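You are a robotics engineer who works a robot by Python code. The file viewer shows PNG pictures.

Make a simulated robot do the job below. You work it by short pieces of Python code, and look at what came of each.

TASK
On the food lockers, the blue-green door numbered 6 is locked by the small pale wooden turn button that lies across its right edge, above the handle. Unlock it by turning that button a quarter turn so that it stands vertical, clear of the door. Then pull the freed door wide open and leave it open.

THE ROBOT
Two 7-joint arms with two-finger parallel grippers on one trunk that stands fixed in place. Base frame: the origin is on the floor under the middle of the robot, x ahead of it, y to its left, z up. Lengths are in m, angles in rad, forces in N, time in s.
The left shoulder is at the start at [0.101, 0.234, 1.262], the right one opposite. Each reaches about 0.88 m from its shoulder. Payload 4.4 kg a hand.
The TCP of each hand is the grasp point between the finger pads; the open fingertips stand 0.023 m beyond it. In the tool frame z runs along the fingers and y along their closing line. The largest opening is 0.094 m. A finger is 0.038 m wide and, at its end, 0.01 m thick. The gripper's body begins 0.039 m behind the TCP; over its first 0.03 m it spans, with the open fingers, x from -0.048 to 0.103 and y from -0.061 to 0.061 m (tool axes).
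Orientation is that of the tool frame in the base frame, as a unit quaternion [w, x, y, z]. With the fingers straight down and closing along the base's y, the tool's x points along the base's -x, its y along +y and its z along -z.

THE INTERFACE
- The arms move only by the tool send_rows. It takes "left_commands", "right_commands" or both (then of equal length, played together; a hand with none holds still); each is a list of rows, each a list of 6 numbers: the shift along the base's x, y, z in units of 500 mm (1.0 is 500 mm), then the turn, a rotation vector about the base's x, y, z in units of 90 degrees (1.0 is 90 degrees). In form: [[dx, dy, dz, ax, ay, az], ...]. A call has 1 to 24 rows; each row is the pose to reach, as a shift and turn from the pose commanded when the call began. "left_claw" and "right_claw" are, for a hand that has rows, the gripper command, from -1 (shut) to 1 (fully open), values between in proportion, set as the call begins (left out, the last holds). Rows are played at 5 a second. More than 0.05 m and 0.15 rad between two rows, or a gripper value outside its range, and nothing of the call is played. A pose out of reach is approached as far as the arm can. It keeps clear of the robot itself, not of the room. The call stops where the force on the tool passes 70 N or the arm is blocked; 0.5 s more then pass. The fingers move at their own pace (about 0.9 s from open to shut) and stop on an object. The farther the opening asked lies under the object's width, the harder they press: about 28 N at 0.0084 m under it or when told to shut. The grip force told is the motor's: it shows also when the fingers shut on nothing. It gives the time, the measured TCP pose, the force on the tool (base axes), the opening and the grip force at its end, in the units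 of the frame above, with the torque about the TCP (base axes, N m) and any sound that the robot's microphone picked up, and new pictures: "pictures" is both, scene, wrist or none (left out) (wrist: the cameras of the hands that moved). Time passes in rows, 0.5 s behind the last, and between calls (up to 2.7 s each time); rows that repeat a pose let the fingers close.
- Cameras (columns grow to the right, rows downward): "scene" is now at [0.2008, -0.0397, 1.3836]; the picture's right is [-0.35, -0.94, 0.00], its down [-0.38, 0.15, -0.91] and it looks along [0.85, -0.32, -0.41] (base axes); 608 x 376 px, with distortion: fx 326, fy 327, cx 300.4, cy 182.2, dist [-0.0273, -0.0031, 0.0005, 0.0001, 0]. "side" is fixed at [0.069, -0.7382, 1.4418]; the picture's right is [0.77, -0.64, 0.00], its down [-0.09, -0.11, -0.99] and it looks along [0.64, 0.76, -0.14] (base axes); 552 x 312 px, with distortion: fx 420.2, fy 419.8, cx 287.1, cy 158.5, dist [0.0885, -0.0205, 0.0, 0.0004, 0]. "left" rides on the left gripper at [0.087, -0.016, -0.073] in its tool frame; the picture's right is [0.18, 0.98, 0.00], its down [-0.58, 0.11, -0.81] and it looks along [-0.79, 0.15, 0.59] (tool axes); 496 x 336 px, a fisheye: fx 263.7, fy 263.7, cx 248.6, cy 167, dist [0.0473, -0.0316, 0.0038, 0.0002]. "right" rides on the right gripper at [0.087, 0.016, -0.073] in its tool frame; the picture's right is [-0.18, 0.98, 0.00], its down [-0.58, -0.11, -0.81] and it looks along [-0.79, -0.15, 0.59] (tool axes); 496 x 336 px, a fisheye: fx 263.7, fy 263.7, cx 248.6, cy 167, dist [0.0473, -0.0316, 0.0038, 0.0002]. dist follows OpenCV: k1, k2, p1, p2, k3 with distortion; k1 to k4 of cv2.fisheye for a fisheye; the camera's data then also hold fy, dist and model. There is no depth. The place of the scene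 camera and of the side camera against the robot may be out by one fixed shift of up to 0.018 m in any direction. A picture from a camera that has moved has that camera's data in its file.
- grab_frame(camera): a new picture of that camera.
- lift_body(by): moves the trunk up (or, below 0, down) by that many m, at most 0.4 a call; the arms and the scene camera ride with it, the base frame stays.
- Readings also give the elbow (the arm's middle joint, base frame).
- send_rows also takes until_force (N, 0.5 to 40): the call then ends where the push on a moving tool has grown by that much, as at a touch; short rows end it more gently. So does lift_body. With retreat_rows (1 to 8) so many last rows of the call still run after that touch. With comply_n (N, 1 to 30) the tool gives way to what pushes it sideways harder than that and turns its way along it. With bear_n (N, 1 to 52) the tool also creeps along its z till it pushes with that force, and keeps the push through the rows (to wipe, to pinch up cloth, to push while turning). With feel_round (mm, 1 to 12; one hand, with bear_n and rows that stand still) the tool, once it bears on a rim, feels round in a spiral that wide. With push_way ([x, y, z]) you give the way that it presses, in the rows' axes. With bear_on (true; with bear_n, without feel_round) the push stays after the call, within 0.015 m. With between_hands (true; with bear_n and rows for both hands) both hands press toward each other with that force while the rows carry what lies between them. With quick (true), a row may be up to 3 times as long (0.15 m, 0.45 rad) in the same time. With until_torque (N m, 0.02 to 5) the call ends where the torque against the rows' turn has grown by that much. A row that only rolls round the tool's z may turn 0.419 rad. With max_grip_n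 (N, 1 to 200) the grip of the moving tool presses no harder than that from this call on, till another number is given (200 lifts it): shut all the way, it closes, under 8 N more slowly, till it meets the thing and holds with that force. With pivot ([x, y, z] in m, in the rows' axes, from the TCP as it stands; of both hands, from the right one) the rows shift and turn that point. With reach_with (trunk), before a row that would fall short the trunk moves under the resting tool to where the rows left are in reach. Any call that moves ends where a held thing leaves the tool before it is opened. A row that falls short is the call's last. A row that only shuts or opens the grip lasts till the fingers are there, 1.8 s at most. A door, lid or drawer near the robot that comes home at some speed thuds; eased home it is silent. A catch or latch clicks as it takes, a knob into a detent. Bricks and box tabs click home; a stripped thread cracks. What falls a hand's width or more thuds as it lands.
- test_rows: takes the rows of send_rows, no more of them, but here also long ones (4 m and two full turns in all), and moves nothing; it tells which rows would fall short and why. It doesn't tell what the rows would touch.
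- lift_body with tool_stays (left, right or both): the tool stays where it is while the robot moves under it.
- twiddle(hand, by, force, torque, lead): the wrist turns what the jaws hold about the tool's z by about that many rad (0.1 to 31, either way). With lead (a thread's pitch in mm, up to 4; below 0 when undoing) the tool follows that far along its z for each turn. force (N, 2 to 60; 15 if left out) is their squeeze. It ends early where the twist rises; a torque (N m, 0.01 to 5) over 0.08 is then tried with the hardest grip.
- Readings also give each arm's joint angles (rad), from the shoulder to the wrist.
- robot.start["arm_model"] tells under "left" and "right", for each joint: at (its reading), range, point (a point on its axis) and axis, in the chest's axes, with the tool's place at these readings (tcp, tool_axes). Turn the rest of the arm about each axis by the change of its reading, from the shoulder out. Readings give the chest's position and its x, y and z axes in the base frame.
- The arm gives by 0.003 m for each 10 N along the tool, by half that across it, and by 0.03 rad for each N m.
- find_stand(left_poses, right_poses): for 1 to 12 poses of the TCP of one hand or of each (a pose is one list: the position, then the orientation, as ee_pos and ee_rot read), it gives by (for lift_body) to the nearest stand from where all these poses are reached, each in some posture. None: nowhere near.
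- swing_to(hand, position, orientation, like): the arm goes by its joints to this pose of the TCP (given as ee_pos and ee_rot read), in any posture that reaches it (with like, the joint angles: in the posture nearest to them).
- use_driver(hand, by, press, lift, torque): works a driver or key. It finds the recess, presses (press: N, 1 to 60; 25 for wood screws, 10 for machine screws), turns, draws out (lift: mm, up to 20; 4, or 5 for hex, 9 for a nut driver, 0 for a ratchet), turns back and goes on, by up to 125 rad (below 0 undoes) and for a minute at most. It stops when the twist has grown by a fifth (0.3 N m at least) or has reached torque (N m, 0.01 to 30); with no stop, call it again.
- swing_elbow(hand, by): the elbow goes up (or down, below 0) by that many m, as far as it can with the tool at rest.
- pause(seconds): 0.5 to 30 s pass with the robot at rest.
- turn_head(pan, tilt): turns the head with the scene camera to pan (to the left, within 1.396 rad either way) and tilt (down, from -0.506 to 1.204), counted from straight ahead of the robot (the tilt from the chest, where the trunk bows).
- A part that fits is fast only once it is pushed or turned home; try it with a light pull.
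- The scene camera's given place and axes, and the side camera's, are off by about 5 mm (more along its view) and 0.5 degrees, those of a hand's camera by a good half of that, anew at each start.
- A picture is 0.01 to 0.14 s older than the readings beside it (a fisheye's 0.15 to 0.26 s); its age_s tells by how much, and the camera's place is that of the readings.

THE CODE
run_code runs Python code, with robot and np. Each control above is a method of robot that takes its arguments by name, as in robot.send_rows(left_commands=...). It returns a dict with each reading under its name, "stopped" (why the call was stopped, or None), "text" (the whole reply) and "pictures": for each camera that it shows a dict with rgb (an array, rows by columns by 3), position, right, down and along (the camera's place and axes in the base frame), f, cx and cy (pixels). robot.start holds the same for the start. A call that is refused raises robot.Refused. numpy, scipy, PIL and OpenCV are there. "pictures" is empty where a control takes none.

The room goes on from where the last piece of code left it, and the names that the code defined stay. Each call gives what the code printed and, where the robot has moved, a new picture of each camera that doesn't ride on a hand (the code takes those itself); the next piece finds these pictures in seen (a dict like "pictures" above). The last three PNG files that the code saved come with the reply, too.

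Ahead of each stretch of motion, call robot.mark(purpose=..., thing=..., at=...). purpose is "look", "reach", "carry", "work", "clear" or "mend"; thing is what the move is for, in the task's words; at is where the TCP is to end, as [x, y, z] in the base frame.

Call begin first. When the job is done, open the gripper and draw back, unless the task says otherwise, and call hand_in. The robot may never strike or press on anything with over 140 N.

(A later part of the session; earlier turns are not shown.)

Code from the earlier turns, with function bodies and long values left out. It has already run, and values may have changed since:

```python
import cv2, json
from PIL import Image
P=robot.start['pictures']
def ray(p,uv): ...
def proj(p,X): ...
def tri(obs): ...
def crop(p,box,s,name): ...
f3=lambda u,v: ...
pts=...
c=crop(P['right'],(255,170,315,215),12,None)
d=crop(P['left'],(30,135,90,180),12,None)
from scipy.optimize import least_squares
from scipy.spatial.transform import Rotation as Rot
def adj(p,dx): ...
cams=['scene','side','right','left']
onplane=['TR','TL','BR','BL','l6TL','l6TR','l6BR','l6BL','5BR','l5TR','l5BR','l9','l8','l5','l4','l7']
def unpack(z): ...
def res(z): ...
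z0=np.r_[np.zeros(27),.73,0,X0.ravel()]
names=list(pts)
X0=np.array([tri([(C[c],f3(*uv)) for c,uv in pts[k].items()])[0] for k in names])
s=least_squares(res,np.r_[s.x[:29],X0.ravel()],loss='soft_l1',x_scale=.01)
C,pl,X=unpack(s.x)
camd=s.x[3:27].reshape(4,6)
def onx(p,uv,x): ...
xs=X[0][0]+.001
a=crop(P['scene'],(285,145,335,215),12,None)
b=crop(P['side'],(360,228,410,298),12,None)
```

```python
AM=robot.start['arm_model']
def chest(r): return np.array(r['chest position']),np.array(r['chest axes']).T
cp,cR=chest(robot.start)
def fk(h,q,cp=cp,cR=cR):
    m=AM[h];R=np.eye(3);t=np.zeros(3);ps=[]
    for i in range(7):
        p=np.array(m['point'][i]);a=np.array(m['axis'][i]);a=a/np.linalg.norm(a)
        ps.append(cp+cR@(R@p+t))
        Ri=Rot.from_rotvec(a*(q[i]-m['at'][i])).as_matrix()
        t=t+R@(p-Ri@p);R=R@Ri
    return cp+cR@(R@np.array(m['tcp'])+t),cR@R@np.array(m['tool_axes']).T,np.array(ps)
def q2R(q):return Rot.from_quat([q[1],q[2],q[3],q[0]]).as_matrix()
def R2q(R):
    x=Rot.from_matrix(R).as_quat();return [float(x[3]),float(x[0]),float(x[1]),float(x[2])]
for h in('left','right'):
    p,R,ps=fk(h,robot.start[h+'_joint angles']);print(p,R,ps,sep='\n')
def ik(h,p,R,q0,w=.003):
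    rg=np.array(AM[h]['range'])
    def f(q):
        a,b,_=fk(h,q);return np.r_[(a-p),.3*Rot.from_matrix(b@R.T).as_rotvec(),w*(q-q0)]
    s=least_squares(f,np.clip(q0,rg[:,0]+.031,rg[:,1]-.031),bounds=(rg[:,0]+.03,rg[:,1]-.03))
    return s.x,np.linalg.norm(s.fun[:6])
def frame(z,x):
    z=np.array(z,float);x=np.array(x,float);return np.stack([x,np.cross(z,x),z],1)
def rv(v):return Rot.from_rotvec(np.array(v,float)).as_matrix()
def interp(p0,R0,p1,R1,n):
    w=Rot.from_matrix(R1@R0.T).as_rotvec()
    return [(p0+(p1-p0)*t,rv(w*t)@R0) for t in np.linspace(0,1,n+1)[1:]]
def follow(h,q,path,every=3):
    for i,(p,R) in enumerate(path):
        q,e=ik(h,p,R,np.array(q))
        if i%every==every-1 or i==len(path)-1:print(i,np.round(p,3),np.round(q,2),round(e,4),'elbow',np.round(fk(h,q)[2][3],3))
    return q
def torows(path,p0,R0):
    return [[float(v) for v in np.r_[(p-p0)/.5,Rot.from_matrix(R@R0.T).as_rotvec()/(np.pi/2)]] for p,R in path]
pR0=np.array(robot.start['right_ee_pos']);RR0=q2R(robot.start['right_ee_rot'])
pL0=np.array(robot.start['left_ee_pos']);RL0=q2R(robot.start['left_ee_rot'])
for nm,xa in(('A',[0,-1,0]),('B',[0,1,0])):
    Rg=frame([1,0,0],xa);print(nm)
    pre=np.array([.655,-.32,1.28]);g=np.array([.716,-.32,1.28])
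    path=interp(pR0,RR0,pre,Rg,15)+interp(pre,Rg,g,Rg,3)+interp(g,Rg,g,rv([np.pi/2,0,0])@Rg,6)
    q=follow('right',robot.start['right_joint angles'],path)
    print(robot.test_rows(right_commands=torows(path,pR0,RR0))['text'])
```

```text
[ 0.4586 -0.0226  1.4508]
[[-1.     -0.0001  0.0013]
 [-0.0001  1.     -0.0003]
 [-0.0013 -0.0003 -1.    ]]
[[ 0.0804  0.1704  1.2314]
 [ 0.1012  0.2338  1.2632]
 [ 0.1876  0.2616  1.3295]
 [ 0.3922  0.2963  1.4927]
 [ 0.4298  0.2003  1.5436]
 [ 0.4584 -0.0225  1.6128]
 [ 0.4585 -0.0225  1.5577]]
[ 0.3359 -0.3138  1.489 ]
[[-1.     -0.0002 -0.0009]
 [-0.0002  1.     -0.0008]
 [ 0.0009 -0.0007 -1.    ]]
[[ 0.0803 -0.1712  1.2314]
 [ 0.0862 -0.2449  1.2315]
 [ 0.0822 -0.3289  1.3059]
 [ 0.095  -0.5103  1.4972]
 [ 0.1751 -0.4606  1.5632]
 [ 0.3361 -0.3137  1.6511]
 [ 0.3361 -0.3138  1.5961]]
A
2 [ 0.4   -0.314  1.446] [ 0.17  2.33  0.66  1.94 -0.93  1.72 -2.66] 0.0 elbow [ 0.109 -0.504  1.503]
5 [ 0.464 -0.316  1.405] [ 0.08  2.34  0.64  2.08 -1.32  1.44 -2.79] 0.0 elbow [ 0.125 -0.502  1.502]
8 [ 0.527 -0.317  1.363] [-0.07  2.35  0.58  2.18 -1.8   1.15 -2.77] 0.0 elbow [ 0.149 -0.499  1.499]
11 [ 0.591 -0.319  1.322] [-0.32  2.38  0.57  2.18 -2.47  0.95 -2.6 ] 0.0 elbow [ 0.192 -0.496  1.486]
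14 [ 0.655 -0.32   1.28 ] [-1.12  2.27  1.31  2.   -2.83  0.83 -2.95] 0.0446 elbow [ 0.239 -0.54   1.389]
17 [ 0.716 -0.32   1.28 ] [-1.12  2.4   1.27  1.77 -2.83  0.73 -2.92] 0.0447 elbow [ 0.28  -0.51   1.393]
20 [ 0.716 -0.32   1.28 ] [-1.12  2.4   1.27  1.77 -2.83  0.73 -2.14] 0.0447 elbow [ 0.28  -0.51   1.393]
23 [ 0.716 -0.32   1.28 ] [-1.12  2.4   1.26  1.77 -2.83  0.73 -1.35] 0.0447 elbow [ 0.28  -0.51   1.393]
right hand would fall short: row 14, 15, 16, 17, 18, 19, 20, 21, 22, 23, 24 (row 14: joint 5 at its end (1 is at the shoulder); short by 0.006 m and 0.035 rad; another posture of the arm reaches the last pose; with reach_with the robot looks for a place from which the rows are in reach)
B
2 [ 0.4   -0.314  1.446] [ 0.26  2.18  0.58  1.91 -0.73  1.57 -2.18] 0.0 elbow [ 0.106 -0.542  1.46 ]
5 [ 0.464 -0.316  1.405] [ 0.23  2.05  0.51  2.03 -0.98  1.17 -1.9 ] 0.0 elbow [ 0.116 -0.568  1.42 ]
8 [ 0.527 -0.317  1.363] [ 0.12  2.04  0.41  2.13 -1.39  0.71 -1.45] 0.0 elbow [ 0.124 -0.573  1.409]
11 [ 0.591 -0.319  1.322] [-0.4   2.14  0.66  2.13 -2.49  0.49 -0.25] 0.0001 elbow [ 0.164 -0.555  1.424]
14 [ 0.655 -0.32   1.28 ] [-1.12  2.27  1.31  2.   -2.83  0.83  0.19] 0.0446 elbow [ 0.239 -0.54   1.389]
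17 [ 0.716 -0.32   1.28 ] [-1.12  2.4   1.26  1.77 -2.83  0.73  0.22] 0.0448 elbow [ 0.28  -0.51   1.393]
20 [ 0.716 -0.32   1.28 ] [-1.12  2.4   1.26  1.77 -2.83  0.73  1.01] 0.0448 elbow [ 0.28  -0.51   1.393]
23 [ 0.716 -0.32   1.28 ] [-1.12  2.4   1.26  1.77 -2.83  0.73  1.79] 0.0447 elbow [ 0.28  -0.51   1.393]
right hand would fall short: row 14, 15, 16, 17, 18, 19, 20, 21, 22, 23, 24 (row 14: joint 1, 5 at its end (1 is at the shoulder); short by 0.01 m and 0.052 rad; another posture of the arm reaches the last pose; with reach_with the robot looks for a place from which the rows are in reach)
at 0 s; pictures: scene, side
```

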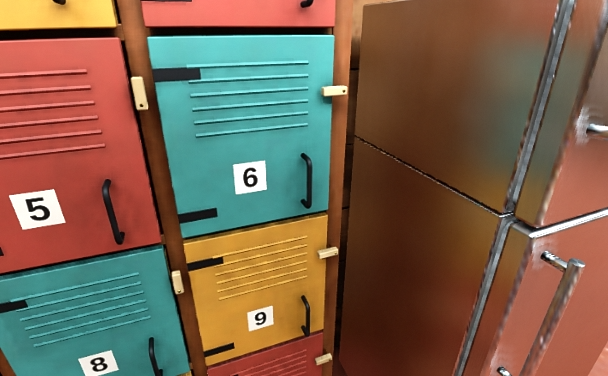

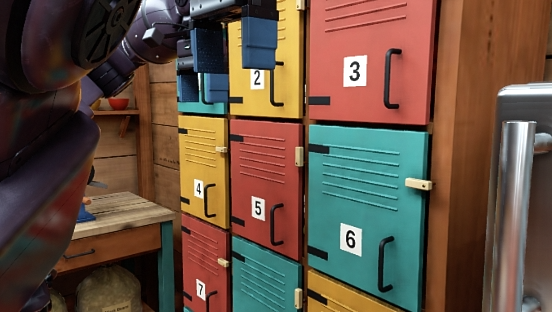

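```python
def fridge_clear(ps,tcp):
    chain=np.vstack([ps[1:],tcp]);Q=np.vstack([np.linspace(chain[i],chain[i+1],8) for i in range(len(chain)-1)])
    d1=np.linalg.norm(Q-np.clip(Q,[.396,-.611,.5],[.47,-.587,1.42]),axis=1)
    d2=np.linalg.norm(Q-np.clip(Q,[.46,-1.2,0],[1.2,-.56,1.49]),axis=1)
    return min(d1.min(),d2.min())
rng=np.random.default_rng(0)
qR0=np.array(robot.start['right_joint angles']);qL0=np.array(robot.start['left_joint angles'])
sols={}
pre=np.array([.655,-.32,1.28])
for nm,xa in(('A',[0,-1,0]),('B',[0,1,0])):
    Rg=frame([1,0,0],xa);L=[]
    rg=np.array(AM['right']['range'])
    for k in range(60):
        q,e=ik('right',pre,Rg,rng.uniform(rg[:,0],rg[:,1]),w=.0005)
        if e<1e-3 and all(np.abs(q-x).max()>.2 for x in L):L.append(q)
    L.sort(key=lambda q:(q[5]>0,fk('right',q)[2][3][2]));sols[nm]=L
    for q in L:
        tr=[fk('right',qR0+(q-qR0)*t) for t in np.linspace(0,1,15)]
        T=np.array([t[0] for t in tr]);u=(pre-pR0)/np.linalg.norm(pre-pR0)
        dev=np.linalg.norm(np.cross(T-pR0,u),axis=1).max()
        qg,_=ik('right',g,Rg,q);a,_,b=fk('right',qg)
        print(nm,np.round(q,2),'elb',np.round(tr[-1][2][3],2),'dq',np.round(np.abs(q-qR0).max(),2),'dev',round(dev,2),'xmax',T[:,0].max().round(3),'clr',round(min(fridge_clear(t[2],t[0]) for t in tr),3),round(fridge_clear(b,a),3))
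```

```text
A [ 0.87  0.02  0.51  2.13  0.17 -1.28 -1.87] elb [ 0.36 -0.22  0.97] dq 3.24 dev 0.21 xmax 0.655 clr 0.053 0.24
A [ 0.71  0.52  0.16  2.12  0.24 -1.16 -1.27] elb [ 0.33 -0.4   0.99] dq 3.12 dev 0.15 xmax 0.655 clr 0.071 0.187
A [ 0.71  1.03 -0.18  2.12  0.23 -1.03 -0.68] elb [ 0.29 -0.53  1.1 ] dq 2.99 dev 0.11 xmax 0.655 clr 0.079 0.101
A [ 0.77  1.19 -0.33  2.12  0.21 -1.   -0.47] elb [ 0.28 -0.56  1.15] dq 2.95 dev 0.1 xmax 0.655 clr 0.082 0.086
A [ 1.23  1.52 -1.01  2.15  0.09 -0.93  0.05] elb [ 0.26 -0.58  1.29] dq 2.89 dev 0.08 xmax 0.655 clr 0.087 0.076
A [ 1.52  1.56 -1.36  2.15  0.04 -0.92  0.21] elb [ 0.26 -0.57  1.33] dq 2.88 dev 0.07 xmax 0.655 clr 0.091 0.081
A [ 2.19 -0.33  2.18  2.14 -0.09 -1.34  2.97] elb [0.38 0.   1.33] dq 5.37 dev 0.5 xmax 0.655 clr 0.0 0.24
A [ 1.78  1.56 -1.68  2.15 -0.01 -0.92  0.34] elb [ 0.26 -0.56  1.36] dq 2.88 dev 0.07 xmax 0.655 clr 0.095 0.089
A [-1.12  2.28  1.19  2.01 -0.01 -0.87  0.45] elb [ 0.24 -0.54  1.39] dq 2.85 dev 0.15 xmax 0.655 clr 0.12 0.119
A [-0.91  2.33  0.95  2.02 -0.03 -0.87  0.58] elb [ 0.25 -0.52  1.41] dq 2.98 dev 0.14 xmax 0.655 clr 0.129 0.129
A [ 2.22  1.5  -2.22  2.14 -0.09 -0.93  0.57] elb [ 0.26 -0.53  1.42] dq 2.98 dev 0.05 xmax 0.658 clr 0.091 0.112
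A [ 2.45 -0.08  2.54  2.13 -0.16 -1.29  2.59] elb [ 0.37 -0.04  1.44] dq 4.99 dev 0.58 xmax 0.655 clr 0.0 0.24
A [-0.62  2.46  0.57  2.03 -0.07 -0.88  0.84] elb [ 0.25 -0.48  1.46] dq 3.24 dev 0.12 xmax 0.655 clr 0.155 0.148
A [ 2.45  1.38 -2.54  2.13 -0.14 -0.95  0.79] elb [ 0.27 -0.5   1.47] dq 3.19 dev 0.06 xmax 0.662 clr 0.087 0.137
B [ 0.76  0.3   0.3   2.12  0.22 -1.22  1.61] elb [ 0.34 -0.33  0.97] dq 4.01 dev 0.17 xmax 0.655 clr 0.067 0.237
B [ 0.84  0.08  0.46  2.13  0.18 -1.27  1.35] elb [ 0.36 -0.24  0.97] dq 3.75 dev 0.2 xmax 0.655 clr 0.064 0.24
B [ 1.02 -0.18  0.73  2.14  0.12 -1.32  1.  ] elb [ 0.38 -0.14  1.01] dq 3.4 dev 0.25 xmax 0.655 clr 0.007 0.24
B [ 0.69  0.68  0.05  2.12  0.24 -1.12  2.06] elb [ 0.32 -0.45  1.01] dq 4.46 dev 0.14 xmax 0.655 clr 0.074 0.155
B [ 0.69  0.87 -0.06  2.12  0.24 -1.07  2.27] elb [ 0.3  -0.5   1.05] dq 4.67 dev 0.12 xmax 0.655 clr 0.077 0.124
B [ 1.25 -0.36  1.03  2.15  0.06 -1.35  0.7 ] elb [ 0.39 -0.07  1.07] dq 3.3 dev 0.3 xmax 0.655 clr 0.0 0.24
B [ 0.96  1.4  -0.64  2.13  0.15 -0.95  2.97] elb [ 0.27 -0.58  1.23] dq 5.37 dev 0.09 xmax 0.655 clr 0.083 0.075
B [ 1.44  1.55 -1.26  2.15  0.05 -0.92 -2.97] elb [ 0.26 -0.57  1.32] dq 2.88 dev 0.08 xmax 0.655 clr 0.09 0.08
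B [ 1.65  1.57 -1.52  2.15  0.02 -0.92 -2.87] elb [ 0.26 -0.57  1.35] dq 2.88 dev 0.07 xmax 0.655 clr 0.093 0.085
B [ 1.95  1.55 -1.88  2.15 -0.04 -0.92 -2.72] elb [ 0.26 -0.55  1.38] dq 2.88 dev 0.06 xmax 0.655 clr 0.094 0.096
B [ 2.45 -0.08  2.54  2.13 -0.16 -1.29 -0.55] elb [ 0.37 -0.04  1.44] dq 3.25 dev 0.58 xmax 0.655 clr 0.0 0.24
B [ 2.45  1.38 -2.54  2.13 -0.14 -0.95 -2.36] elb [ 0.27 -0.5   1.47] dq 3.17 dev 0.06 xmax 0.662 clr 0.087 0.137
B [-0.55  2.54  0.45  2.04 -0.1  -0.89 -2.19] elb [ 0.25 -0.46  1.48] dq 2.84 dev 0.12 xmax 0.655 clr 0.17 0.148
at 0 s; pictures: none, as the robot has not moved
```

```python
RgB=frame([1,0,0],[0,1,0])
qB,e=ik('right',pre,RgB,np.array([-0.68,2.43,0.64,2.03,-0.06,-0.88,-2.35]));print(qB,e)
for t in np.linspace(0,1,11):
    a,R,ps=fk('right',qR0+(qB-qR0)*t);print(round(t,1),a,'cam',a+R@[.1,0,-.07],'wr',ps[5],'el',ps[3],round(fridge_clear(ps,a),3))
follow('right',qB,interp(pre,RgB,g,RgB,3)+interp(g,RgB,g,rv([np.pi/2,0,0])@RgB,6))
H=np.array([.742,-.013,1.11]);hb=np.array([.709,-.2546,1.11])
for xa in([0,0,1],[0,0,-1]):
  for yaw in(0,-15):
    Rh=rv([0,0,np.radians(yaw)])@frame([1,0,0],xa)
    gh=hb-Rh[:,2]*.003;ph=gh-Rh[:,2]*.07
    path=interp(pL0,RL0,ph,Rh,12)+interp(ph,Rh,gh,Rh,2)+[(H+rv([0,0,-a])@(gh-H),rv([0,0,-a])@Rh) for a in np.radians(np.arange(10,101,10))]
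    print(xa,yaw);follow('left',qL0,path,2)
    print(robot.test_rows(left_commands=torows(path,pL0,RL0))['text'])
```

```text
[-0.6725  2.4293  0.6362  2.0295 -0.0614 -0.8756 -2.3612] 7.907192786717532e-07
0.0 [ 0.3359 -0.3138  1.489 ] cam [ 0.236  -0.3138  1.5591] wr [ 0.3361 -0.3137  1.6511] el [ 0.095  -0.5103  1.4972] 0.276
0.1 [ 0.3802 -0.279   1.464 ] cam [ 0.2751 -0.2901  1.5251] wr [ 0.3677 -0.3104  1.6225] el [ 0.1093 -0.5068  1.4996] 0.27
0.2 [ 0.4227 -0.2476  1.4431] cam [ 0.3127 -0.2645  1.4933] wr [ 0.3964 -0.3083  1.591 ] el [ 0.1241 -0.5035  1.5007] 0.249
0.3 [ 0.4642 -0.2223  1.4256] cam [ 0.3496 -0.2391  1.4642] wr [ 0.4219 -0.3071  1.557 ] el [ 0.1395 -0.5007  1.5003] 0.23
0.4 [ 0.505  -0.2055  1.4103] cam [ 0.3865 -0.2161  1.4377] wr [ 0.4439 -0.307   1.5208] el [ 0.1552 -0.4982  1.4985] 0.214
0.5 [ 0.5445 -0.1989  1.3953] cam [ 0.4237 -0.1975  1.4131] wr [ 0.4622 -0.3077  1.4828] el [ 0.1711 -0.4962  1.495 ] 0.202
0.6 [ 0.5813 -0.2037  1.3788] cam [ 0.4611 -0.1854  1.3894] wr [ 0.4766 -0.3091  1.4433] el [ 0.187  -0.4946  1.49  ] 0.188
0.7 [ 0.6133 -0.2197  1.3594] cam [ 0.4977 -0.1811  1.3651] wr [ 0.4869 -0.3112  1.4029] el [ 0.2028 -0.4934  1.4834] 0.174
0.8 [ 0.638  -0.246   1.3362] cam [ 0.532  -0.1856  1.3392] wr [ 0.4931 -0.3138  1.3618] el [ 0.2182 -0.4927  1.4751] 0.163
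0.9 [ 0.6526 -0.2804  1.3094] cam [ 0.5618 -0.1988  1.3109] wr [ 0.4951 -0.3168  1.3207] el [ 0.2331 -0.4925  1.4652] 0.154
1.0 [ 0.655 -0.32   1.28 ] cam [ 0.585 -0.22   1.28 ] wr [ 0.493  -0.32    1.2799] el [ 0.2473 -0.4927  1.4537] 0.149
2 [ 0.716 -0.32   1.28 ] [-0.81  2.54  0.73  1.81 -0.07 -0.78 -2.31] 0.0 elbow [ 0.286 -0.467  1.445]
5 [ 0.716 -0.32   1.28 ] [-1.    2.45  0.99  1.8  -0.04 -0.77 -1.72] 0.0 elbow [ 0.285 -0.495  1.411]
8 [ 0.716 -0.32   1.28 ] [-1.12  2.42  1.15  1.79 -0.02 -0.77 -1.04] 0.0 elbow [ 0.284 -0.508  1.39 ]
[0, 0, 1] 0
1 [ 0.489 -0.062  1.393] [ 2.13  0.8  -1.18  1.68  2.11 -1.41  1.82] 0.0 elbow [0.411 0.325 1.455]
3 [ 0.518 -0.1    1.336] [ 2.03  0.82 -1.26  1.85  1.78 -0.95  2.35] 0.0 elbow [0.425 0.341 1.422]
5 [ 0.548 -0.139  1.28 ] [ 1.57  0.56 -0.91  1.94  0.95 -1.11  2.97] 0.0001 elbow [0.475 0.303 1.244]
7 [ 0.577 -0.177  1.223] [ 1.06  0.01 -0.6   1.87  0.13 -1.27  2.97] 0.0 elbow [0.4   0.167 1.024]
9 [ 0.607 -0.216  1.167] [ 0.73 -0.37 -0.44  1.71 -0.38 -0.91  2.97] 0.0479 elbow [0.276 0.067 0.956]
11 [ 0.636 -0.255  1.11 ] [ 0.61 -0.37 -0.31  1.59 -0.22 -0.51  2.97] 0.1891 elbow [0.248 0.078 0.934]
13 [ 0.706 -0.255  1.11 ] [ 0.84 -0.37 -0.12  1.29 -0.14 -0.38  2.97] 0.1803 elbow [0.306 0.067 0.977]
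15 [ 0.626 -0.228  1.11 ] [ 0.6  -0.37 -0.34  1.6  -0.08 -0.53  2.97] 0.0951 elbow [0.245 0.078 0.933]
17 [ 0.559 -0.175  1.11 ] [ 0.43 -0.37 -0.47  1.86  0.   -0.72  2.97] 0.0 elbow [0.197 0.084 0.91 ]
19 [ 0.515 -0.103  1.11 ] [ 0.47  0.02 -0.48  2.08  0.63 -0.82  2.88] 0.0 elbow [0.238 0.219 0.888]
21 [ 0.498 -0.02   1.11 ] [ 0.49  0.27 -0.34  2.11  1.37 -0.93  2.54] 0.0 elbow [0.255 0.318 0.903]
23 [0.51  0.064 1.11 ] [ 0.54  0.37 -0.16  1.93  1.9  -1.3   2.24] 0.0 elbow [0.275 0.353 0.924]
left hand would fall short: row 9, 10, 11, 12, 13, 14, 15, 16, 17, 18, 19, 20 (row 9: the arm would meet the robot's body; short by 0.023 m and 0.157 rad; another posture of the arm reaches the last pose; with reach_with the robot looks for a place from which the rows are in reach)
[0, 0, 1] -15
1 [ 0.489 -0.059  1.393] [ 2.12  0.79 -1.18  1.66  2.15 -1.44  1.78] 0.0 elbow [0.414 0.323 1.452]
3 [ 0.519 -0.094  1.336] [ 2.    0.82 -1.24  1.8   1.93 -0.98  2.2 ] 0.0 elbow [0.428 0.343 1.414]
5 [ 0.549 -0.129  1.28 ] [ 1.85  0.76 -1.27  1.9   1.3  -0.7   2.95] 0.0001 elbow [0.451 0.339 1.357]
7 [ 0.579 -0.165  1.223] [ 1.12  0.17 -0.61  1.88  0.45 -1.17  2.97] 0.0 elbow [0.425 0.217 1.051]
9 [ 0.609 -0.2    1.167] [ 0.76 -0.34 -0.42  1.71 -0.19 -0.91  2.97] 0.0 elbow [0.287 0.075 0.958]
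11 [ 0.638 -0.236  1.11 ] [ 0.63 -0.37 -0.31  1.56 -0.1  -0.5   2.97] 0.1177 elbow [0.255 0.076 0.938]
13 [ 0.706 -0.254  1.11 ] [ 0.88 -0.37 -0.14  1.23 -0.03 -0.36  2.97] 0.1154 elbow [0.314 0.063 0.987]
15 [ 0.626 -0.227  1.11 ] [ 0.65 -0.37 -0.36  1.56  0.04 -0.56  2.97] 0.0341 elbow [0.258 0.074 0.941]
17 [ 0.56  -0.174  1.11 ] [ 0.58 -0.15 -0.5   1.84  0.43 -0.73  2.93] 0.0 elbow [0.261 0.153 0.91 ]
19 [ 0.515 -0.102  1.11 ] [ 0.59  0.17 -0.5   2.    1.09 -0.78  2.7 ] 0.0 elbow [0.286 0.269 0.912]
21 [ 0.499 -0.019  1.11 ] [ 0.57  0.3  -0.33  1.98  1.69 -1.08  2.34] 0.0 elbow [0.285 0.322 0.92 ]
23 [0.511 0.064 1.11 ] [ 0.64  0.39 -0.21  1.78  2.09 -1.49  2.15] 0.0 elbow [0.308 0.351 0.945]
left hand would fall short: row 10, 11, 12, 13, 14, 15, 16, 17, 18, 19 (row 10: the arm would meet the robot's body; short by 0.037 m and 0.244 rad; another posture of the arm reaches the last pose; with reach_with the robot looks for a place from which the rows are in reach)
[0, 0, -1] 0
1 [ 0.489 -0.062  1.393] [ 2.24  0.69 -1.25  1.64  1.94 -1.69  1.48] 0.0 elbow [0.403 0.277 1.483]
3 [ 0.518 -0.1    1.336] [ 2.23  0.61 -1.36  1.71  1.63 -1.54  1.6 ] 0.0 elbow [0.414 0.246 1.471]
5 [ 0.548 -0.139  1.28 ] [ 2.21  0.49 -1.49  1.73  1.31 -1.45  1.76] 0.0 elbow [0.424 0.203 1.453]
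7 [ 0.577 -0.177  1.223] [ 2.18  0.32 -1.64  1.66  0.99 -1.43  1.94] 0.0 elbow [0.431 0.149 1.422]
9 [ 0.607 -0.216  1.167] [ 2.13  0.13 -1.8   1.5   0.71 -1.46  2.1 ] 0.0 elbow [0.43  0.088 1.374]
11 [ 0.636 -0.255  1.11 ] [ 2.03 -0.1  -1.97  1.19  0.49 -1.48  2.21] 0.0 elbow [0.414 0.028 1.302]
13 [ 0.706 -0.255  1.11 ] [ 1.95 -0.14 -2.    0.91  0.47 -1.27  2.14] 0.0 elbow [0.415 0.025 1.271]
15 [ 0.626 -0.228  1.11 ] [ 2.06  0.09 -2.02  1.5   0.2  -1.31  2.37] 0.0 elbow [0.439 0.086 1.339]
17 [ 0.559 -0.175  1.11 ] [ 2.1   0.28 -2.1   1.88 -0.18 -1.27  2.53] 0.0 elbow [0.451 0.151 1.376]
19 [ 0.515 -0.103  1.11 ] [ 2.1   0.5  -2.24  2.1  -0.68 -1.17  2.7 ] 0.0 elbow [0.453 0.231 1.397]
21 [ 0.498 -0.02   1.11 ] [ 1.88  0.89 -2.13  2.13 -1.44 -0.77  2.97] 0.0004 elbow [0.435 0.388 1.351]
23 [0.51  0.064 1.11 ] [ 2.05  0.8  -2.54  2.14 -1.72 -1.15  2.97] 0.0921 elbow [0.433 0.352 1.397]
left hand would fall short: row 11 (row 11: the arm would meet the robot's body; short by 0.036 m and 0.122 rad; another posture of the arm reaches the last pose; with reach_with the robot looks for a place from which the rows are in reach)
[0, 0, -1] -15
1 [ 0.489 -0.059  1.393] [ 2.22  0.71 -1.23  1.66  1.94 -1.66  1.45] 0.0 elbow [0.405 0.285 1.479]
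3 [ 0.519 -0.094  1.336] [ 2.19  0.65 -1.32  1.76  1.62 -1.48  1.54] 0.0 elbow [0.418 0.266 1.463]
5 [ 0.549 -0.129  1.28 ] [ 2.15  0.56 -1.44  1.81  1.25 -1.36  1.69] 0.0 elbow [0.433 0.236 1.44 ]
7 [ 0.579 -0.165  1.223] [ 2.09  0.43 -1.58  1.78  0.85 -1.32  1.87] 0.0 elbow [0.448 0.196 1.405]
9 [ 0.609 -0.2    1.167] [ 2.02  0.28 -1.72  1.65  0.47 -1.34  2.03] 0.0 elbow [0.456 0.15  1.356]
11 [ 0.638 -0.236  1.11 ] [ 1.92  0.09 -1.87  1.41  0.15 -1.35  2.18] 0.0 elbow [0.452 0.099 1.295]
13 [ 0.706 -0.254  1.11 ] [ 1.88  0.01 -1.88  1.09  0.15 -1.13  2.15] 0.0 elbow [0.445 0.078 1.269]
15 [ 0.626 -0.227  1.11 ] [ 1.92  0.23 -1.9   1.56 -0.14 -1.1   2.3 ] 0.0 elbow [0.466 0.149 1.309]
17 [ 0.56  -0.174  1.11 ] [ 1.9   0.45 -1.95  1.87 -0.52 -0.97  2.44] 0.0 elbow [0.474 0.23  1.326]
19 [ 0.515 -0.102  1.11 ] [ 1.85  0.69 -2.    2.02 -1.1  -0.75  2.76] 0.0 elbow [0.462 0.322 1.331]
21 [ 0.499 -0.019  1.11 ] [ 1.87  0.85 -2.13  2.13 -1.57 -0.78  2.97] 0.0567 elbow [0.441 0.376 1.346]
23 [0.511 0.064 1.11 ] [ 2.03  0.73 -2.54  2.07 -1.91 -1.21  2.97] 0.1338 elbow [0.444 0.329 1.387]
left hand would fall short: row 21, 22, 23, 24 (row 21: joint 7 at its end (1 is at the shoulder); short by 0.004 m and 0.017 rad; another posture of the arm reaches the last pose; with reach_with the robot looks for a place from which the rows are in reach)
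at 0 s; pictures: scene, side
```

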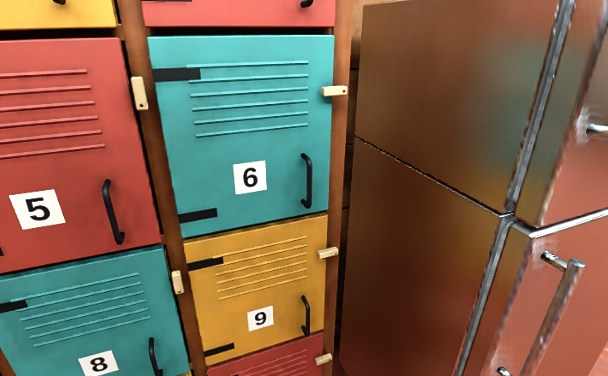

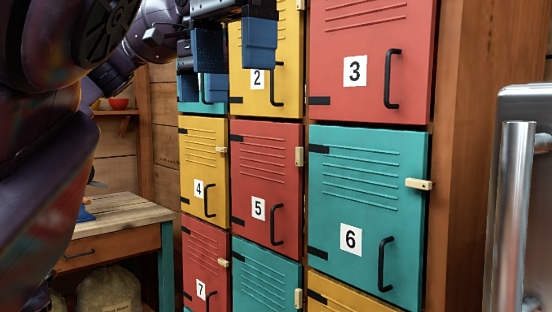

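```python
def show(r,h):
    print('t',r['time'],'stopped',r['stopped'])
    for k in('ee_pos','ee_rot','wrist_force','ft_torque','width','finger_force','joint angles','elbow'):print(' ',k,r[h+'_'+k])
robot.mark(purpose='reach',thing='turn button of door 6',at=[.716,-.32,1.28])
r=robot.swing_to(hand='right',position=pre.tolist(),orientation=R2q(RgB),like=qB.tolist())
print(r['text'])
w1=robot.grab_frame(camera='right');W1=w1['pictures']['right']
print({k:v for k,v in W1.items() if k!='rgb'})
crop(W1,(0,0,496,336),3,'w.png')
print(proj(W1,X[0]))
```

```text
time: 5.0
left_ee_pos: [0.4596, -0.023, 1.4496]
left_ee_rot: [0.0, 0.0, 1.0, -0.001]
left_wrist_force: [-0.2, 0.7, 0.8]
left_ft_torque: [0.03, 0.03, 0.0]
left_width: 0.094
left_finger_force: 0.1
left_joint angles: [2.258, 0.752, -1.173, 1.539, 2.222, -1.868, 1.442]
left_elbow: [0.392, 0.2981, 1.4911]
right_ee_pos: [0.655, -0.3199, 1.2794]
right_ee_rot: [0.5, 0.501, 0.499, 0.5]
right_wrist_force: [0.3, -0.3, 0.4]
right_ft_torque: [-0.02, -0.01, -0.03]
right_width: 0.0938
right_finger_force: 0.0
right_joint angles: [-0.634, 2.454, 0.581, 2.032, -0.07, -0.878, -2.318]
right_elbow: [0.2461, -0.4863, 1.4634]
trunk travel left (down, up): [-0.241, 0.147]
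chest position: [0.0603, -0.0003, 1.234]
chest axes: [[0.9932, 0.0, -0.1167], [0.0, 1.0, -0.0001], [0.1167, 0.0001, 0.9932]]
head pan, tilt: [-0.361, 0.422]
{'position': array([ 0.5814, -0.2326,  1.2953]), 'right': array([-0.0015, -0.1828,  0.9832]), 'down': array([-0.8069, -0.5804, -0.109 ]), 'along': array([ 0.5906, -0.7935, -0.1466]), 'f': 263.7, 'cx': 248.6, 'cy': 167.0, 'fy': 263.7, 'dist': array([ 0.0473, -0.0316,  0.0038,  0.0002]), 'model': 'fisheye', 'age_s': 0.183}
[[251.0072  74.2611]]
at 5 s; pictures: scene, side, w.png
```

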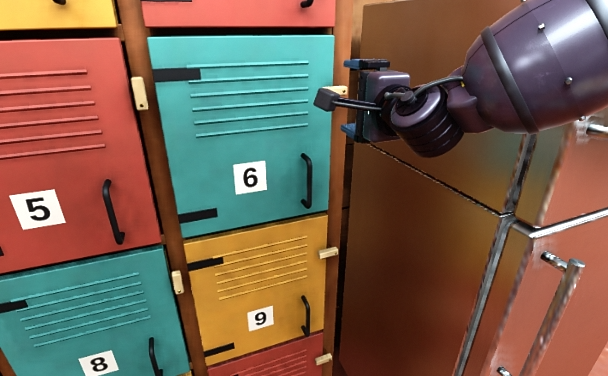

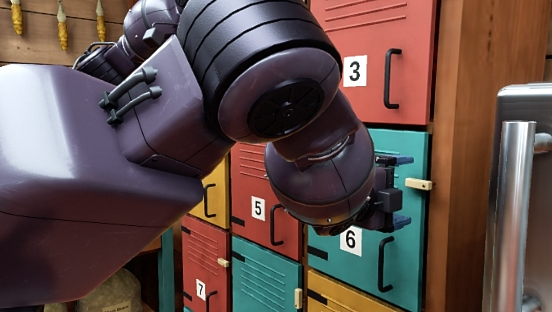

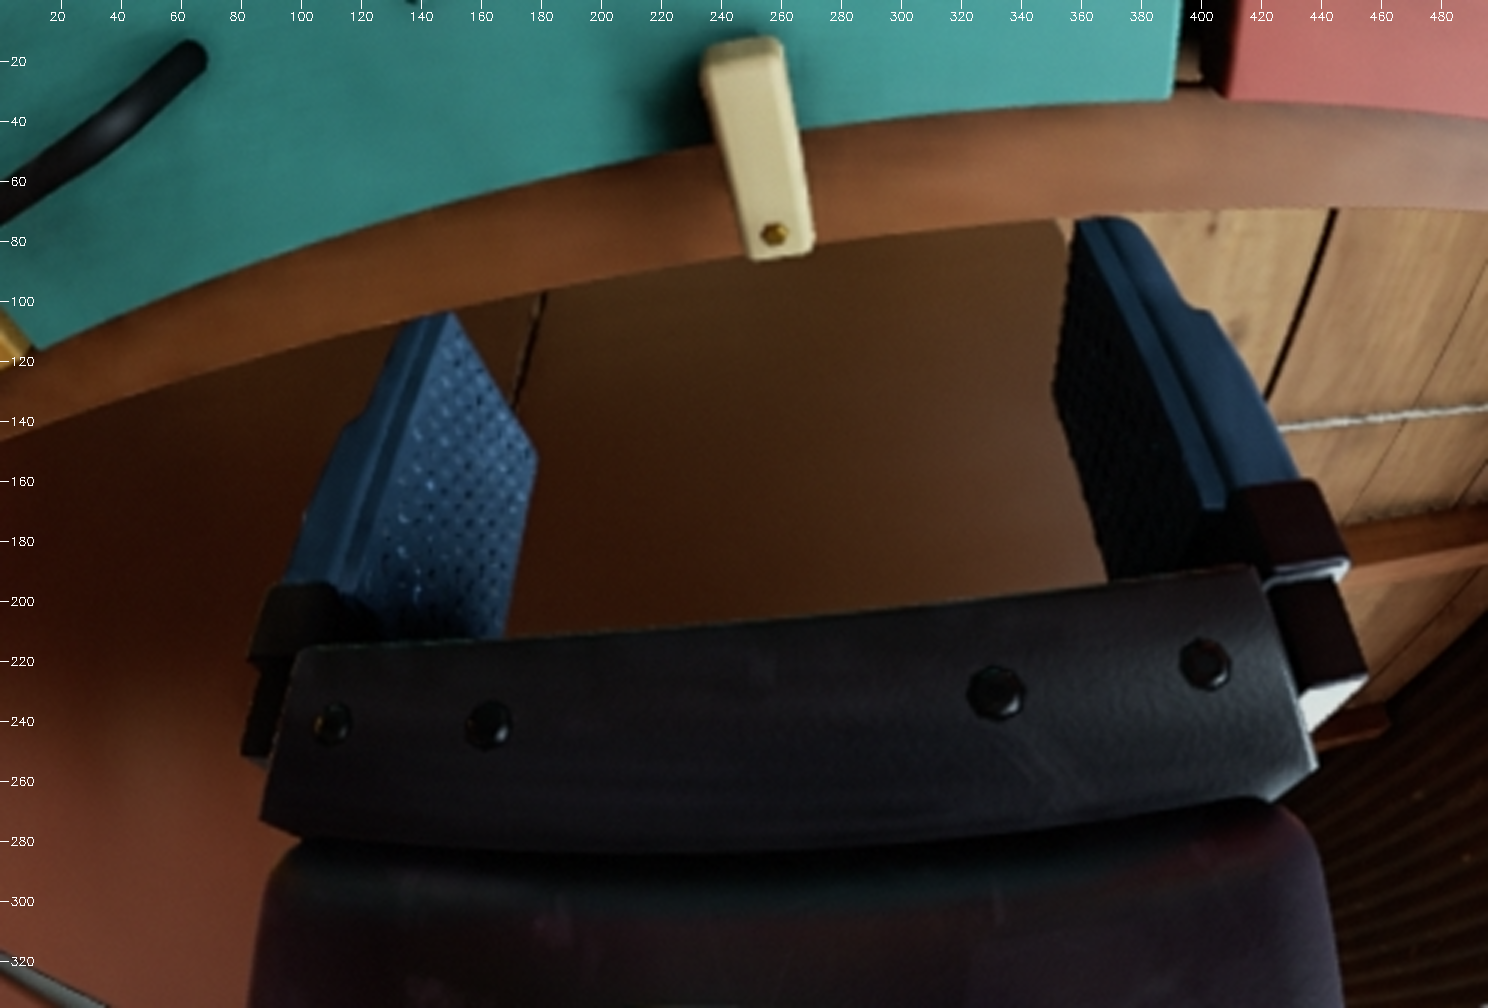

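```python
p1=np.array(r['right_ee_pos']);R1=q2R(r['right_ee_rot'])
S1=seen['scene'];D1=seen['side']
tips=np.array([[.019,-.047,.023],[-.019,-.047,.023],[.019,.047,.023],[-.019,.047,.023]])
print((proj(W1,p1+tips@R1.T)+.5)*3-.5)
print((proj(P['left'],pL0+tips@RL0.T)+.5)*3-.5)
print('side',proj(C['side'],p1+tips@R1.T));print('scene',proj(C['scene'],p1+tips@R1.T))
print('side0',(proj(C['side'],pR0+tips@RR0.T)+.5)*3-.5,(proj(C['side'],pL0+tips@RL0.T)+.5)*3-.5)
a=crop(S1,(320,50,390,145),10,None);b=crop(D1,(370,145,440,240),10,None)
Image.fromarray(np.hstack([a,b])).save('h.png')
crop(W1,(215,0,295,100),10,'w.png')
```

```text
[[ 441.8655  307.7775]
 [ 528.1496  453.8225]
 [1039.9271  217.9581]
 [1022.9837  393.8377]]
[[ 448.1339  231.321 ]
 [ 466.0211  405.9522]
 [1049.9353  320.8028]
 [ 962.5996  465.2054]]
side [[393.6346 212.4674]
 [412.5768 217.2411]
 [395.6621 159.9724]
 [415.0119 162.5706]]
scene [[341.2728 123.4415]
 [360.4464 121.5698]
 [344.2838  66.0883]
 [364.7161  65.4542]]
side0 [[724.3194 201.6843]
 [810.7563 207.1067]
 [592.7374 213.8053]
 [674.1566 218.2322]] [[621.8504 304.922 ]
 [677.496  304.9944]
 [547.7151 304.1449]
 [601.0943 304.3015]]
at 5 s; pictures: h.png, w.png
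```

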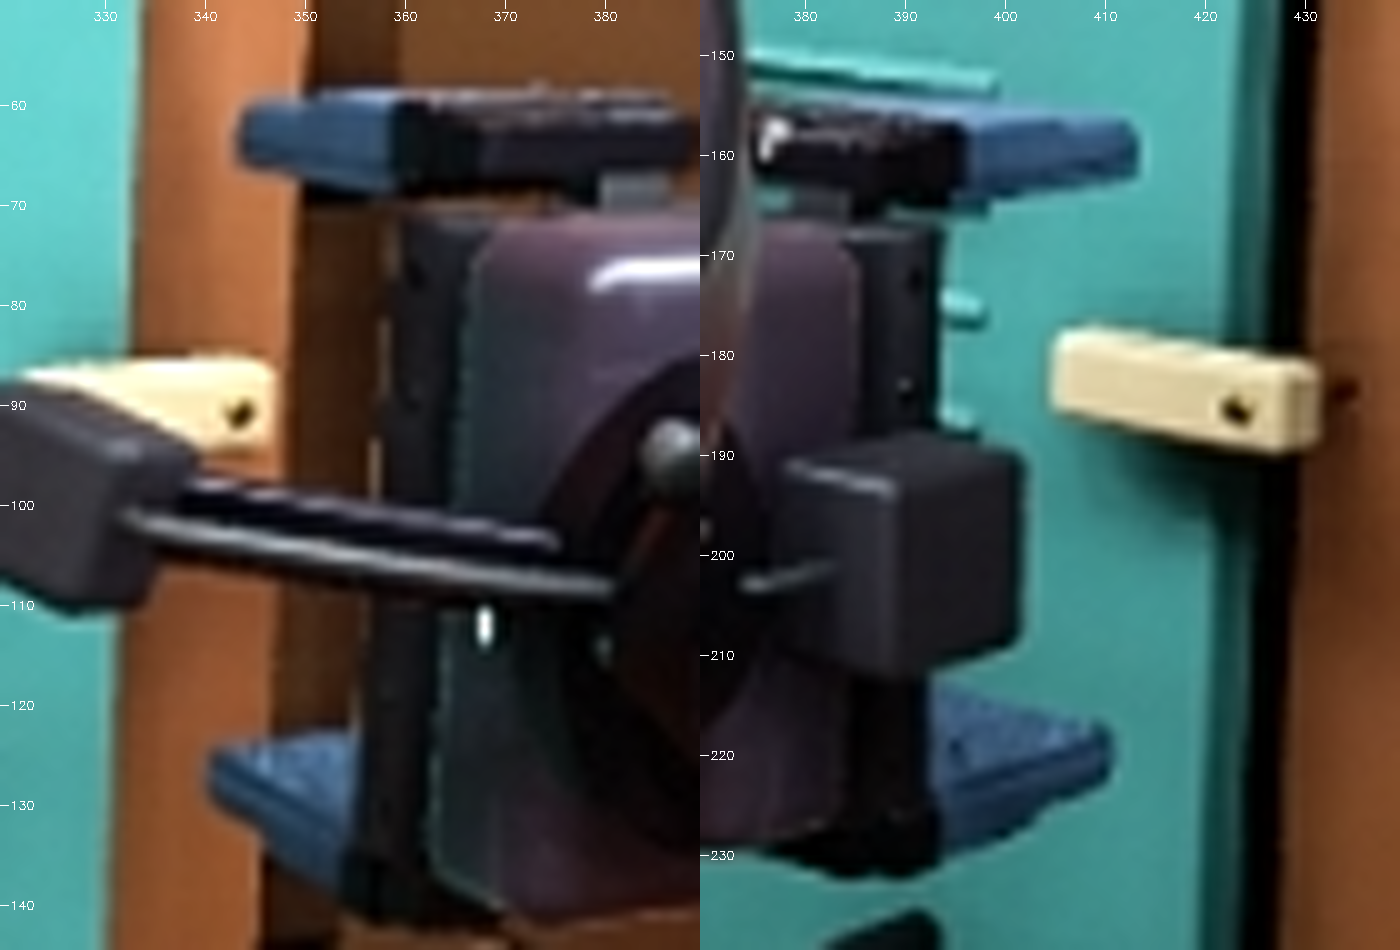

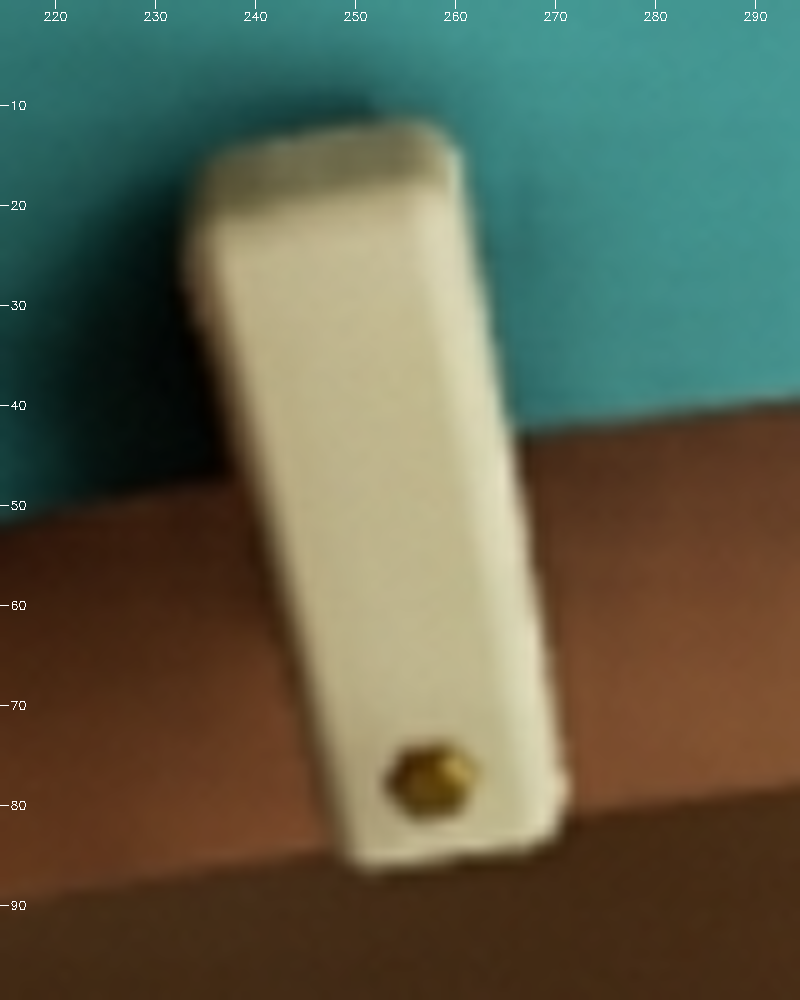

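```python
V={'scene':(P['scene'],0),'side':(P['side'],1),'right':(P['right'],2),'left':(P['left'],3),'w1':(W1,2),'s1':(S1,0)}
def adjc(p,d,sh=0):
    B=np.stack([p['right'],p['down'],p['along']],1)
    return adj(p,np.r_[B@d[:3]+sh,B@d[3:]])
OB={k:{c:f3(*uv) for c,uv in v.items()} for k,v in pts.items() if not k.startswith('fr')}
OB['screw']={'scene':(343.4,90.7),'side':(423.1,185.4),'right':(277.1,192.3),'left':(49.5,152.3),'w1':(257.5,77.7)}
OB['TR']['w1']=f3(1171,97);OB['BR']['w1']=f3(37,350);OB['htop']['w1']=f3(190,57);OB['htop'].pop('left')
TO=[('w1',p1,R1,0,f3(452,311)),('w1',p1,R1,1,f3(538,458)),('w1',p1,R1,2,f3(1075,219)),('w1',p1,R1,3,f3(1053,388)),
('left',pL0,RL0,0,f3(466,226)),('left',pL0,RL0,1,f3(479,395)),('left',pL0,RL0,2,f3(1062,320)),('left',pL0,RL0,3,f3(976,460)),
('s1',p1,R1,0,(340.5,124.3)),('s1',p1,R1,2,(343.3,65.7)),('side',p1,R1,1,(410.7,217.5)),('side',p1,R1,3,(413.2,162)),
('side',pR0,RR0,0,f3(727,201)),('side',pR0,RR0,2,f3(592,216)),('side',pR0,RR0,3,f3(673,219))]
names=list(OB)
def unpack(z):
    return {n:adjc(p,z[3+6*i:9+6*i],z[:3] if i<2 else 0) for n,(p,i) in V.items()},z[27:29],z[29:32],z[32:].reshape(-1,3)
def res(z):
    C,pl,tp,X=unpack(z);r=list(z[:3]/.008)+list((tp-[.019,.047,.023])/[.0015,.002,.0007])
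    for i in range(4):
        s=1 if i<2 else .55
        r+=list(z[3+6*i:6+6*i]/(.004*s))+list(z[6+6*i:9+6*i]/(.006*s))
    for k,x in zip(names,X):
        for c,uv in OB[k].items(): r+=list((proj(C[c],x)[0]-uv)/(.3 if k=='screw' else .6))
        if k in onplane:r.append((x[0]-pl[0]-pl[1]*x[1])/.001)
    for c,p,R,i,uv in TO:r+=list((proj(C[c],p+R@(np.sign(tips[i])*tp))[0]-uv)/1.)
    return np.array(r)
X0=np.array([tri([(V[c][0],uv) for c,uv in OB[k].items()])[0] for k in names])
s=least_squares(res,np.r_[np.zeros(27),.742,0,.019,.047,.023,X0.ravel()],loss='soft_l1',x_scale=.01)
C,pl,tp,X=unpack(s.x);Z=s.x.copy()
print(s.cost,Z[:3],Z[3:27].reshape(4,6),pl,tp)
for k,x in zip(names,X):print(k,x,[np.round(proj(C[c],x)[0]-uv,1).tolist() for c,uv in OB[k].items()])
xs=X[0][0]+.002
print([onx(C['w1'],uv,xs) for uv in[(234,22),(260.5,18),(249,87),(271.5,83)]])
print('bar',tri([(C['scene'],(308.6,181)),(C['side'],(380.4,263.3))]))
```

```text
33.1074801942684 [-0.0105  0.0009 -0.0092] [[ 0.0012  0.0024 -0.0034 -0.0048  0.0057  0.0041]
 [ 0.0013  0.0005  0.0014 -0.0006  0.006  -0.002 ]
 [-0.0031 -0.0004  0.0026 -0.0011 -0.003  -0.001 ]
 [-0.0031  0.0011 -0.0026 -0.0055  0.0038 -0.0014]] [ 0.7407 -0.0043] [0.0185 0.0479 0.0227]
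screw [ 0.7242 -0.3303  1.2794] [[0.1, 0.1], [0.0, 0.1], [0.4, 0.1], [0.2, 0.1], [0.0, 0.1]]
TR [ 0.7424 -0.3149  1.3725] [[-0.2, -0.7], [-0.1, -0.1], [-1.0, -1.3], [-0.1, -0.1]]
TL [ 0.7405 -0.0162  1.3717] [[-0.1, 0.0], [0.4, 0.0]]
BR [ 0.7423 -0.3158  1.0275] [[0.2, -0.4], [-0.1, -0.0], [0.0, -0.5], [-0.1, -0.1]]
BL [ 0.7409 -0.016   1.0282] [[-0.1, 0.1], [-0.1, -0.1], [-0.4, -0.0]]
htop [ 0.7417 -0.2571  1.1599] [[0.2, 0.2], [0.0, -0.1], [-0.0, 0.0], [-0.0, -0.1]]
hbot [ 0.7407 -0.2573  1.0601] [[0.4, 0.1], [0.1, -0.2], [0.4, 0.0]]
l6TL [ 0.7411 -0.1202  1.1597] [[-0.5, 0.8], [0.1, -0.4], [-0.8, 0.1]]
l6TR [ 0.7414 -0.1816  1.1604] [[-0.2, -0.3], [0.2, 0.2], [0.0, -0.3]]
l6BR [ 0.7412 -0.1817  1.0997] [[-0.3, 0.2], [0.2, -0.1], [-0.3, 0.1]]
l6BL [ 0.7408 -0.1217  1.0985] [[0.2, 0.5], [0.4, -0.3], [0.4, 0.4]]
screw5 [0.7243 0.0073 1.2789] [[0.6, -0.0], [-0.6, 0.8], [0.4, 0.8]]
5BR [0.7408 0.0221 1.0292] [[0.1, -0.4], [-0.2, 0.3], [0.2, -0.2]]
5BL [0.7396 0.3214 1.0284] [[1.1, -0.2], [0.5, -0.9]]
l5TR [0.7405 0.156  1.1604] [[0.2, -0.4], [0.0, 0.1], [0.5, -0.1], [0.2, -1.1]]
l5BR [0.74   0.1569 1.0994] [[-0.2, -0.1], [-0.3, 0.1], [-0.7, 0.4], [-0.0, -0.1]]
h5top [0.7378 0.0807 1.1616] [[-0.4, 0.3], [-0.5, -0.3], [-0.8, 0.3], [-0.5, 0.0]]
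h3top [ 0.7436 -0.2565  1.5188] [[-0.0, 0.5], [-0.1, 0.4]]
h3bot [ 0.7428 -0.2569  1.4189] [[0.0, 0.1], [-0.0, -0.0], [-0.0, 0.0]]
l9 [ 0.7413 -0.1513  0.7725] [[0.1, -0.1], [-0.3, -0.1], [0.6, 0.1]]
l8 [0.7399 0.1862 0.7742] [[0.0, 0.1], [0.1, -0.0], [-0.1, 0.3]]
l5 [0.7402 0.1868 1.13  ] [[-0.0, -0.2], [-0.1, -0.3], [-0.4, -0.5], [0.2, -0.2]]
l4 [0.7386 0.5229 1.1306] [[-0.0, -0.2], [-0.0, -0.2]]
l7 [0.7383 0.5229 0.7746] [[-0.0, 0.4], [0.0, 0.3], [0.0, 0.4]]
[array([ 0.7262, -0.2911,  1.2728]), array([ 0.7262, -0.2914,  1.2876]), array([ 0.7262, -0.338 ,  1.2724]), array([ 0.7262, -0.3374,  1.2875])]
bar (array([ 0.7079, -0.2566,  1.1174]), [array([0.1, 0.6]), array([ 0.2, -0.6])])
at 5 s; pictures: none, as the robot has not moved
```

```python
piv=np.array([.7155,-.3302,1.2797])
g=np.array([.7155,-.322,1.2798])
cmdR=(pre.copy(),RgB.copy())
robot.mark(purpose='reach',thing='turn button of door 6',at=g.tolist())
path=[(pre+(g-pre)*t,RgB) for t in(.25,.5,.75,.92,1)]
r=robot.send_rows(right_commands=torows(path,*cmdR),right_claw=-.2,until_force=8)
show(r,'right')
if r['stopped'] is None and np.linalg.norm(np.array(r['right_ee_pos'])-g)<.002:
    r=robot.send_rows(right_commands=[[0]*6],right_claw=-1,max_grip_n=20,pictures='wrist')
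    print(r['text'])
    crop(r['pictures']['right'],(0,0,496,336),3,'w.png')
```

```text
t 7.9 stopped None
  ee_pos [0.7156, -0.3223, 1.2799]
  ee_rot [0.5, 0.501, 0.499, 0.5]
  wrist_force [0.3, -0.1, -0.4]
  ft_torque [0.0, -0.02, -0.01]
  width 0.0378
  finger_force 0.1
  joint angles [-0.819, 2.519, 0.747, 1.806, -0.072, -0.777, -2.332]
  elbow [0.2849, -0.4743, 1.4401]
time: 9.2
left_ee_pos: [0.4595, -0.023, 1.4496]
left_ee_rot: [0.0, 0.0, 1.0, -0.002]
left_wrist_force: [0.0, -0.1, -0.2]
left_mean force: [-0.25, -0.04, -0.19]
left_ft_torque: [-0.02, 0.02, -0.05]
left_width: 0.094
left_finger_force: 0.2
left_joint angles: [2.262, 0.752, -1.171, 1.538, 2.222, -1.871, 1.443]
left_elbow: [0.3913, 0.2979, 1.492]
right_ee_pos: [0.7153, -0.3223, 1.2801]
right_ee_rot: [0.499, 0.5, 0.5, 0.501]
right_wrist_force: [-0.2, -0.1, -0.2]
right_mean force: [0.1, 0.16, 0.37]
right_ft_torque: [0.01, -0.04, 0.03]
right_width: 0.0158
right_finger_force: 18.3
right_joint angles: [-0.819, 2.52, 0.745, 1.806, -0.072, -0.777, -2.33]
right_elbow: [0.2849, -0.4743, 1.4401]
right joints allow a turn about the tool's z of: [5.585, -0.698]
trunk travel left (down, up): [-0.241, 0.147]
chest position: [0.0609, -0.0005, 1.2326]
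chest axes: [[0.9929, 0.0, -0.1189], [0.0, 1.0, 0.0], [0.1189, 0.0, 0.9929]]
head pan, tilt: [-0.361, 0.422]
at 9 s; pictures: scene, side, w.png
```

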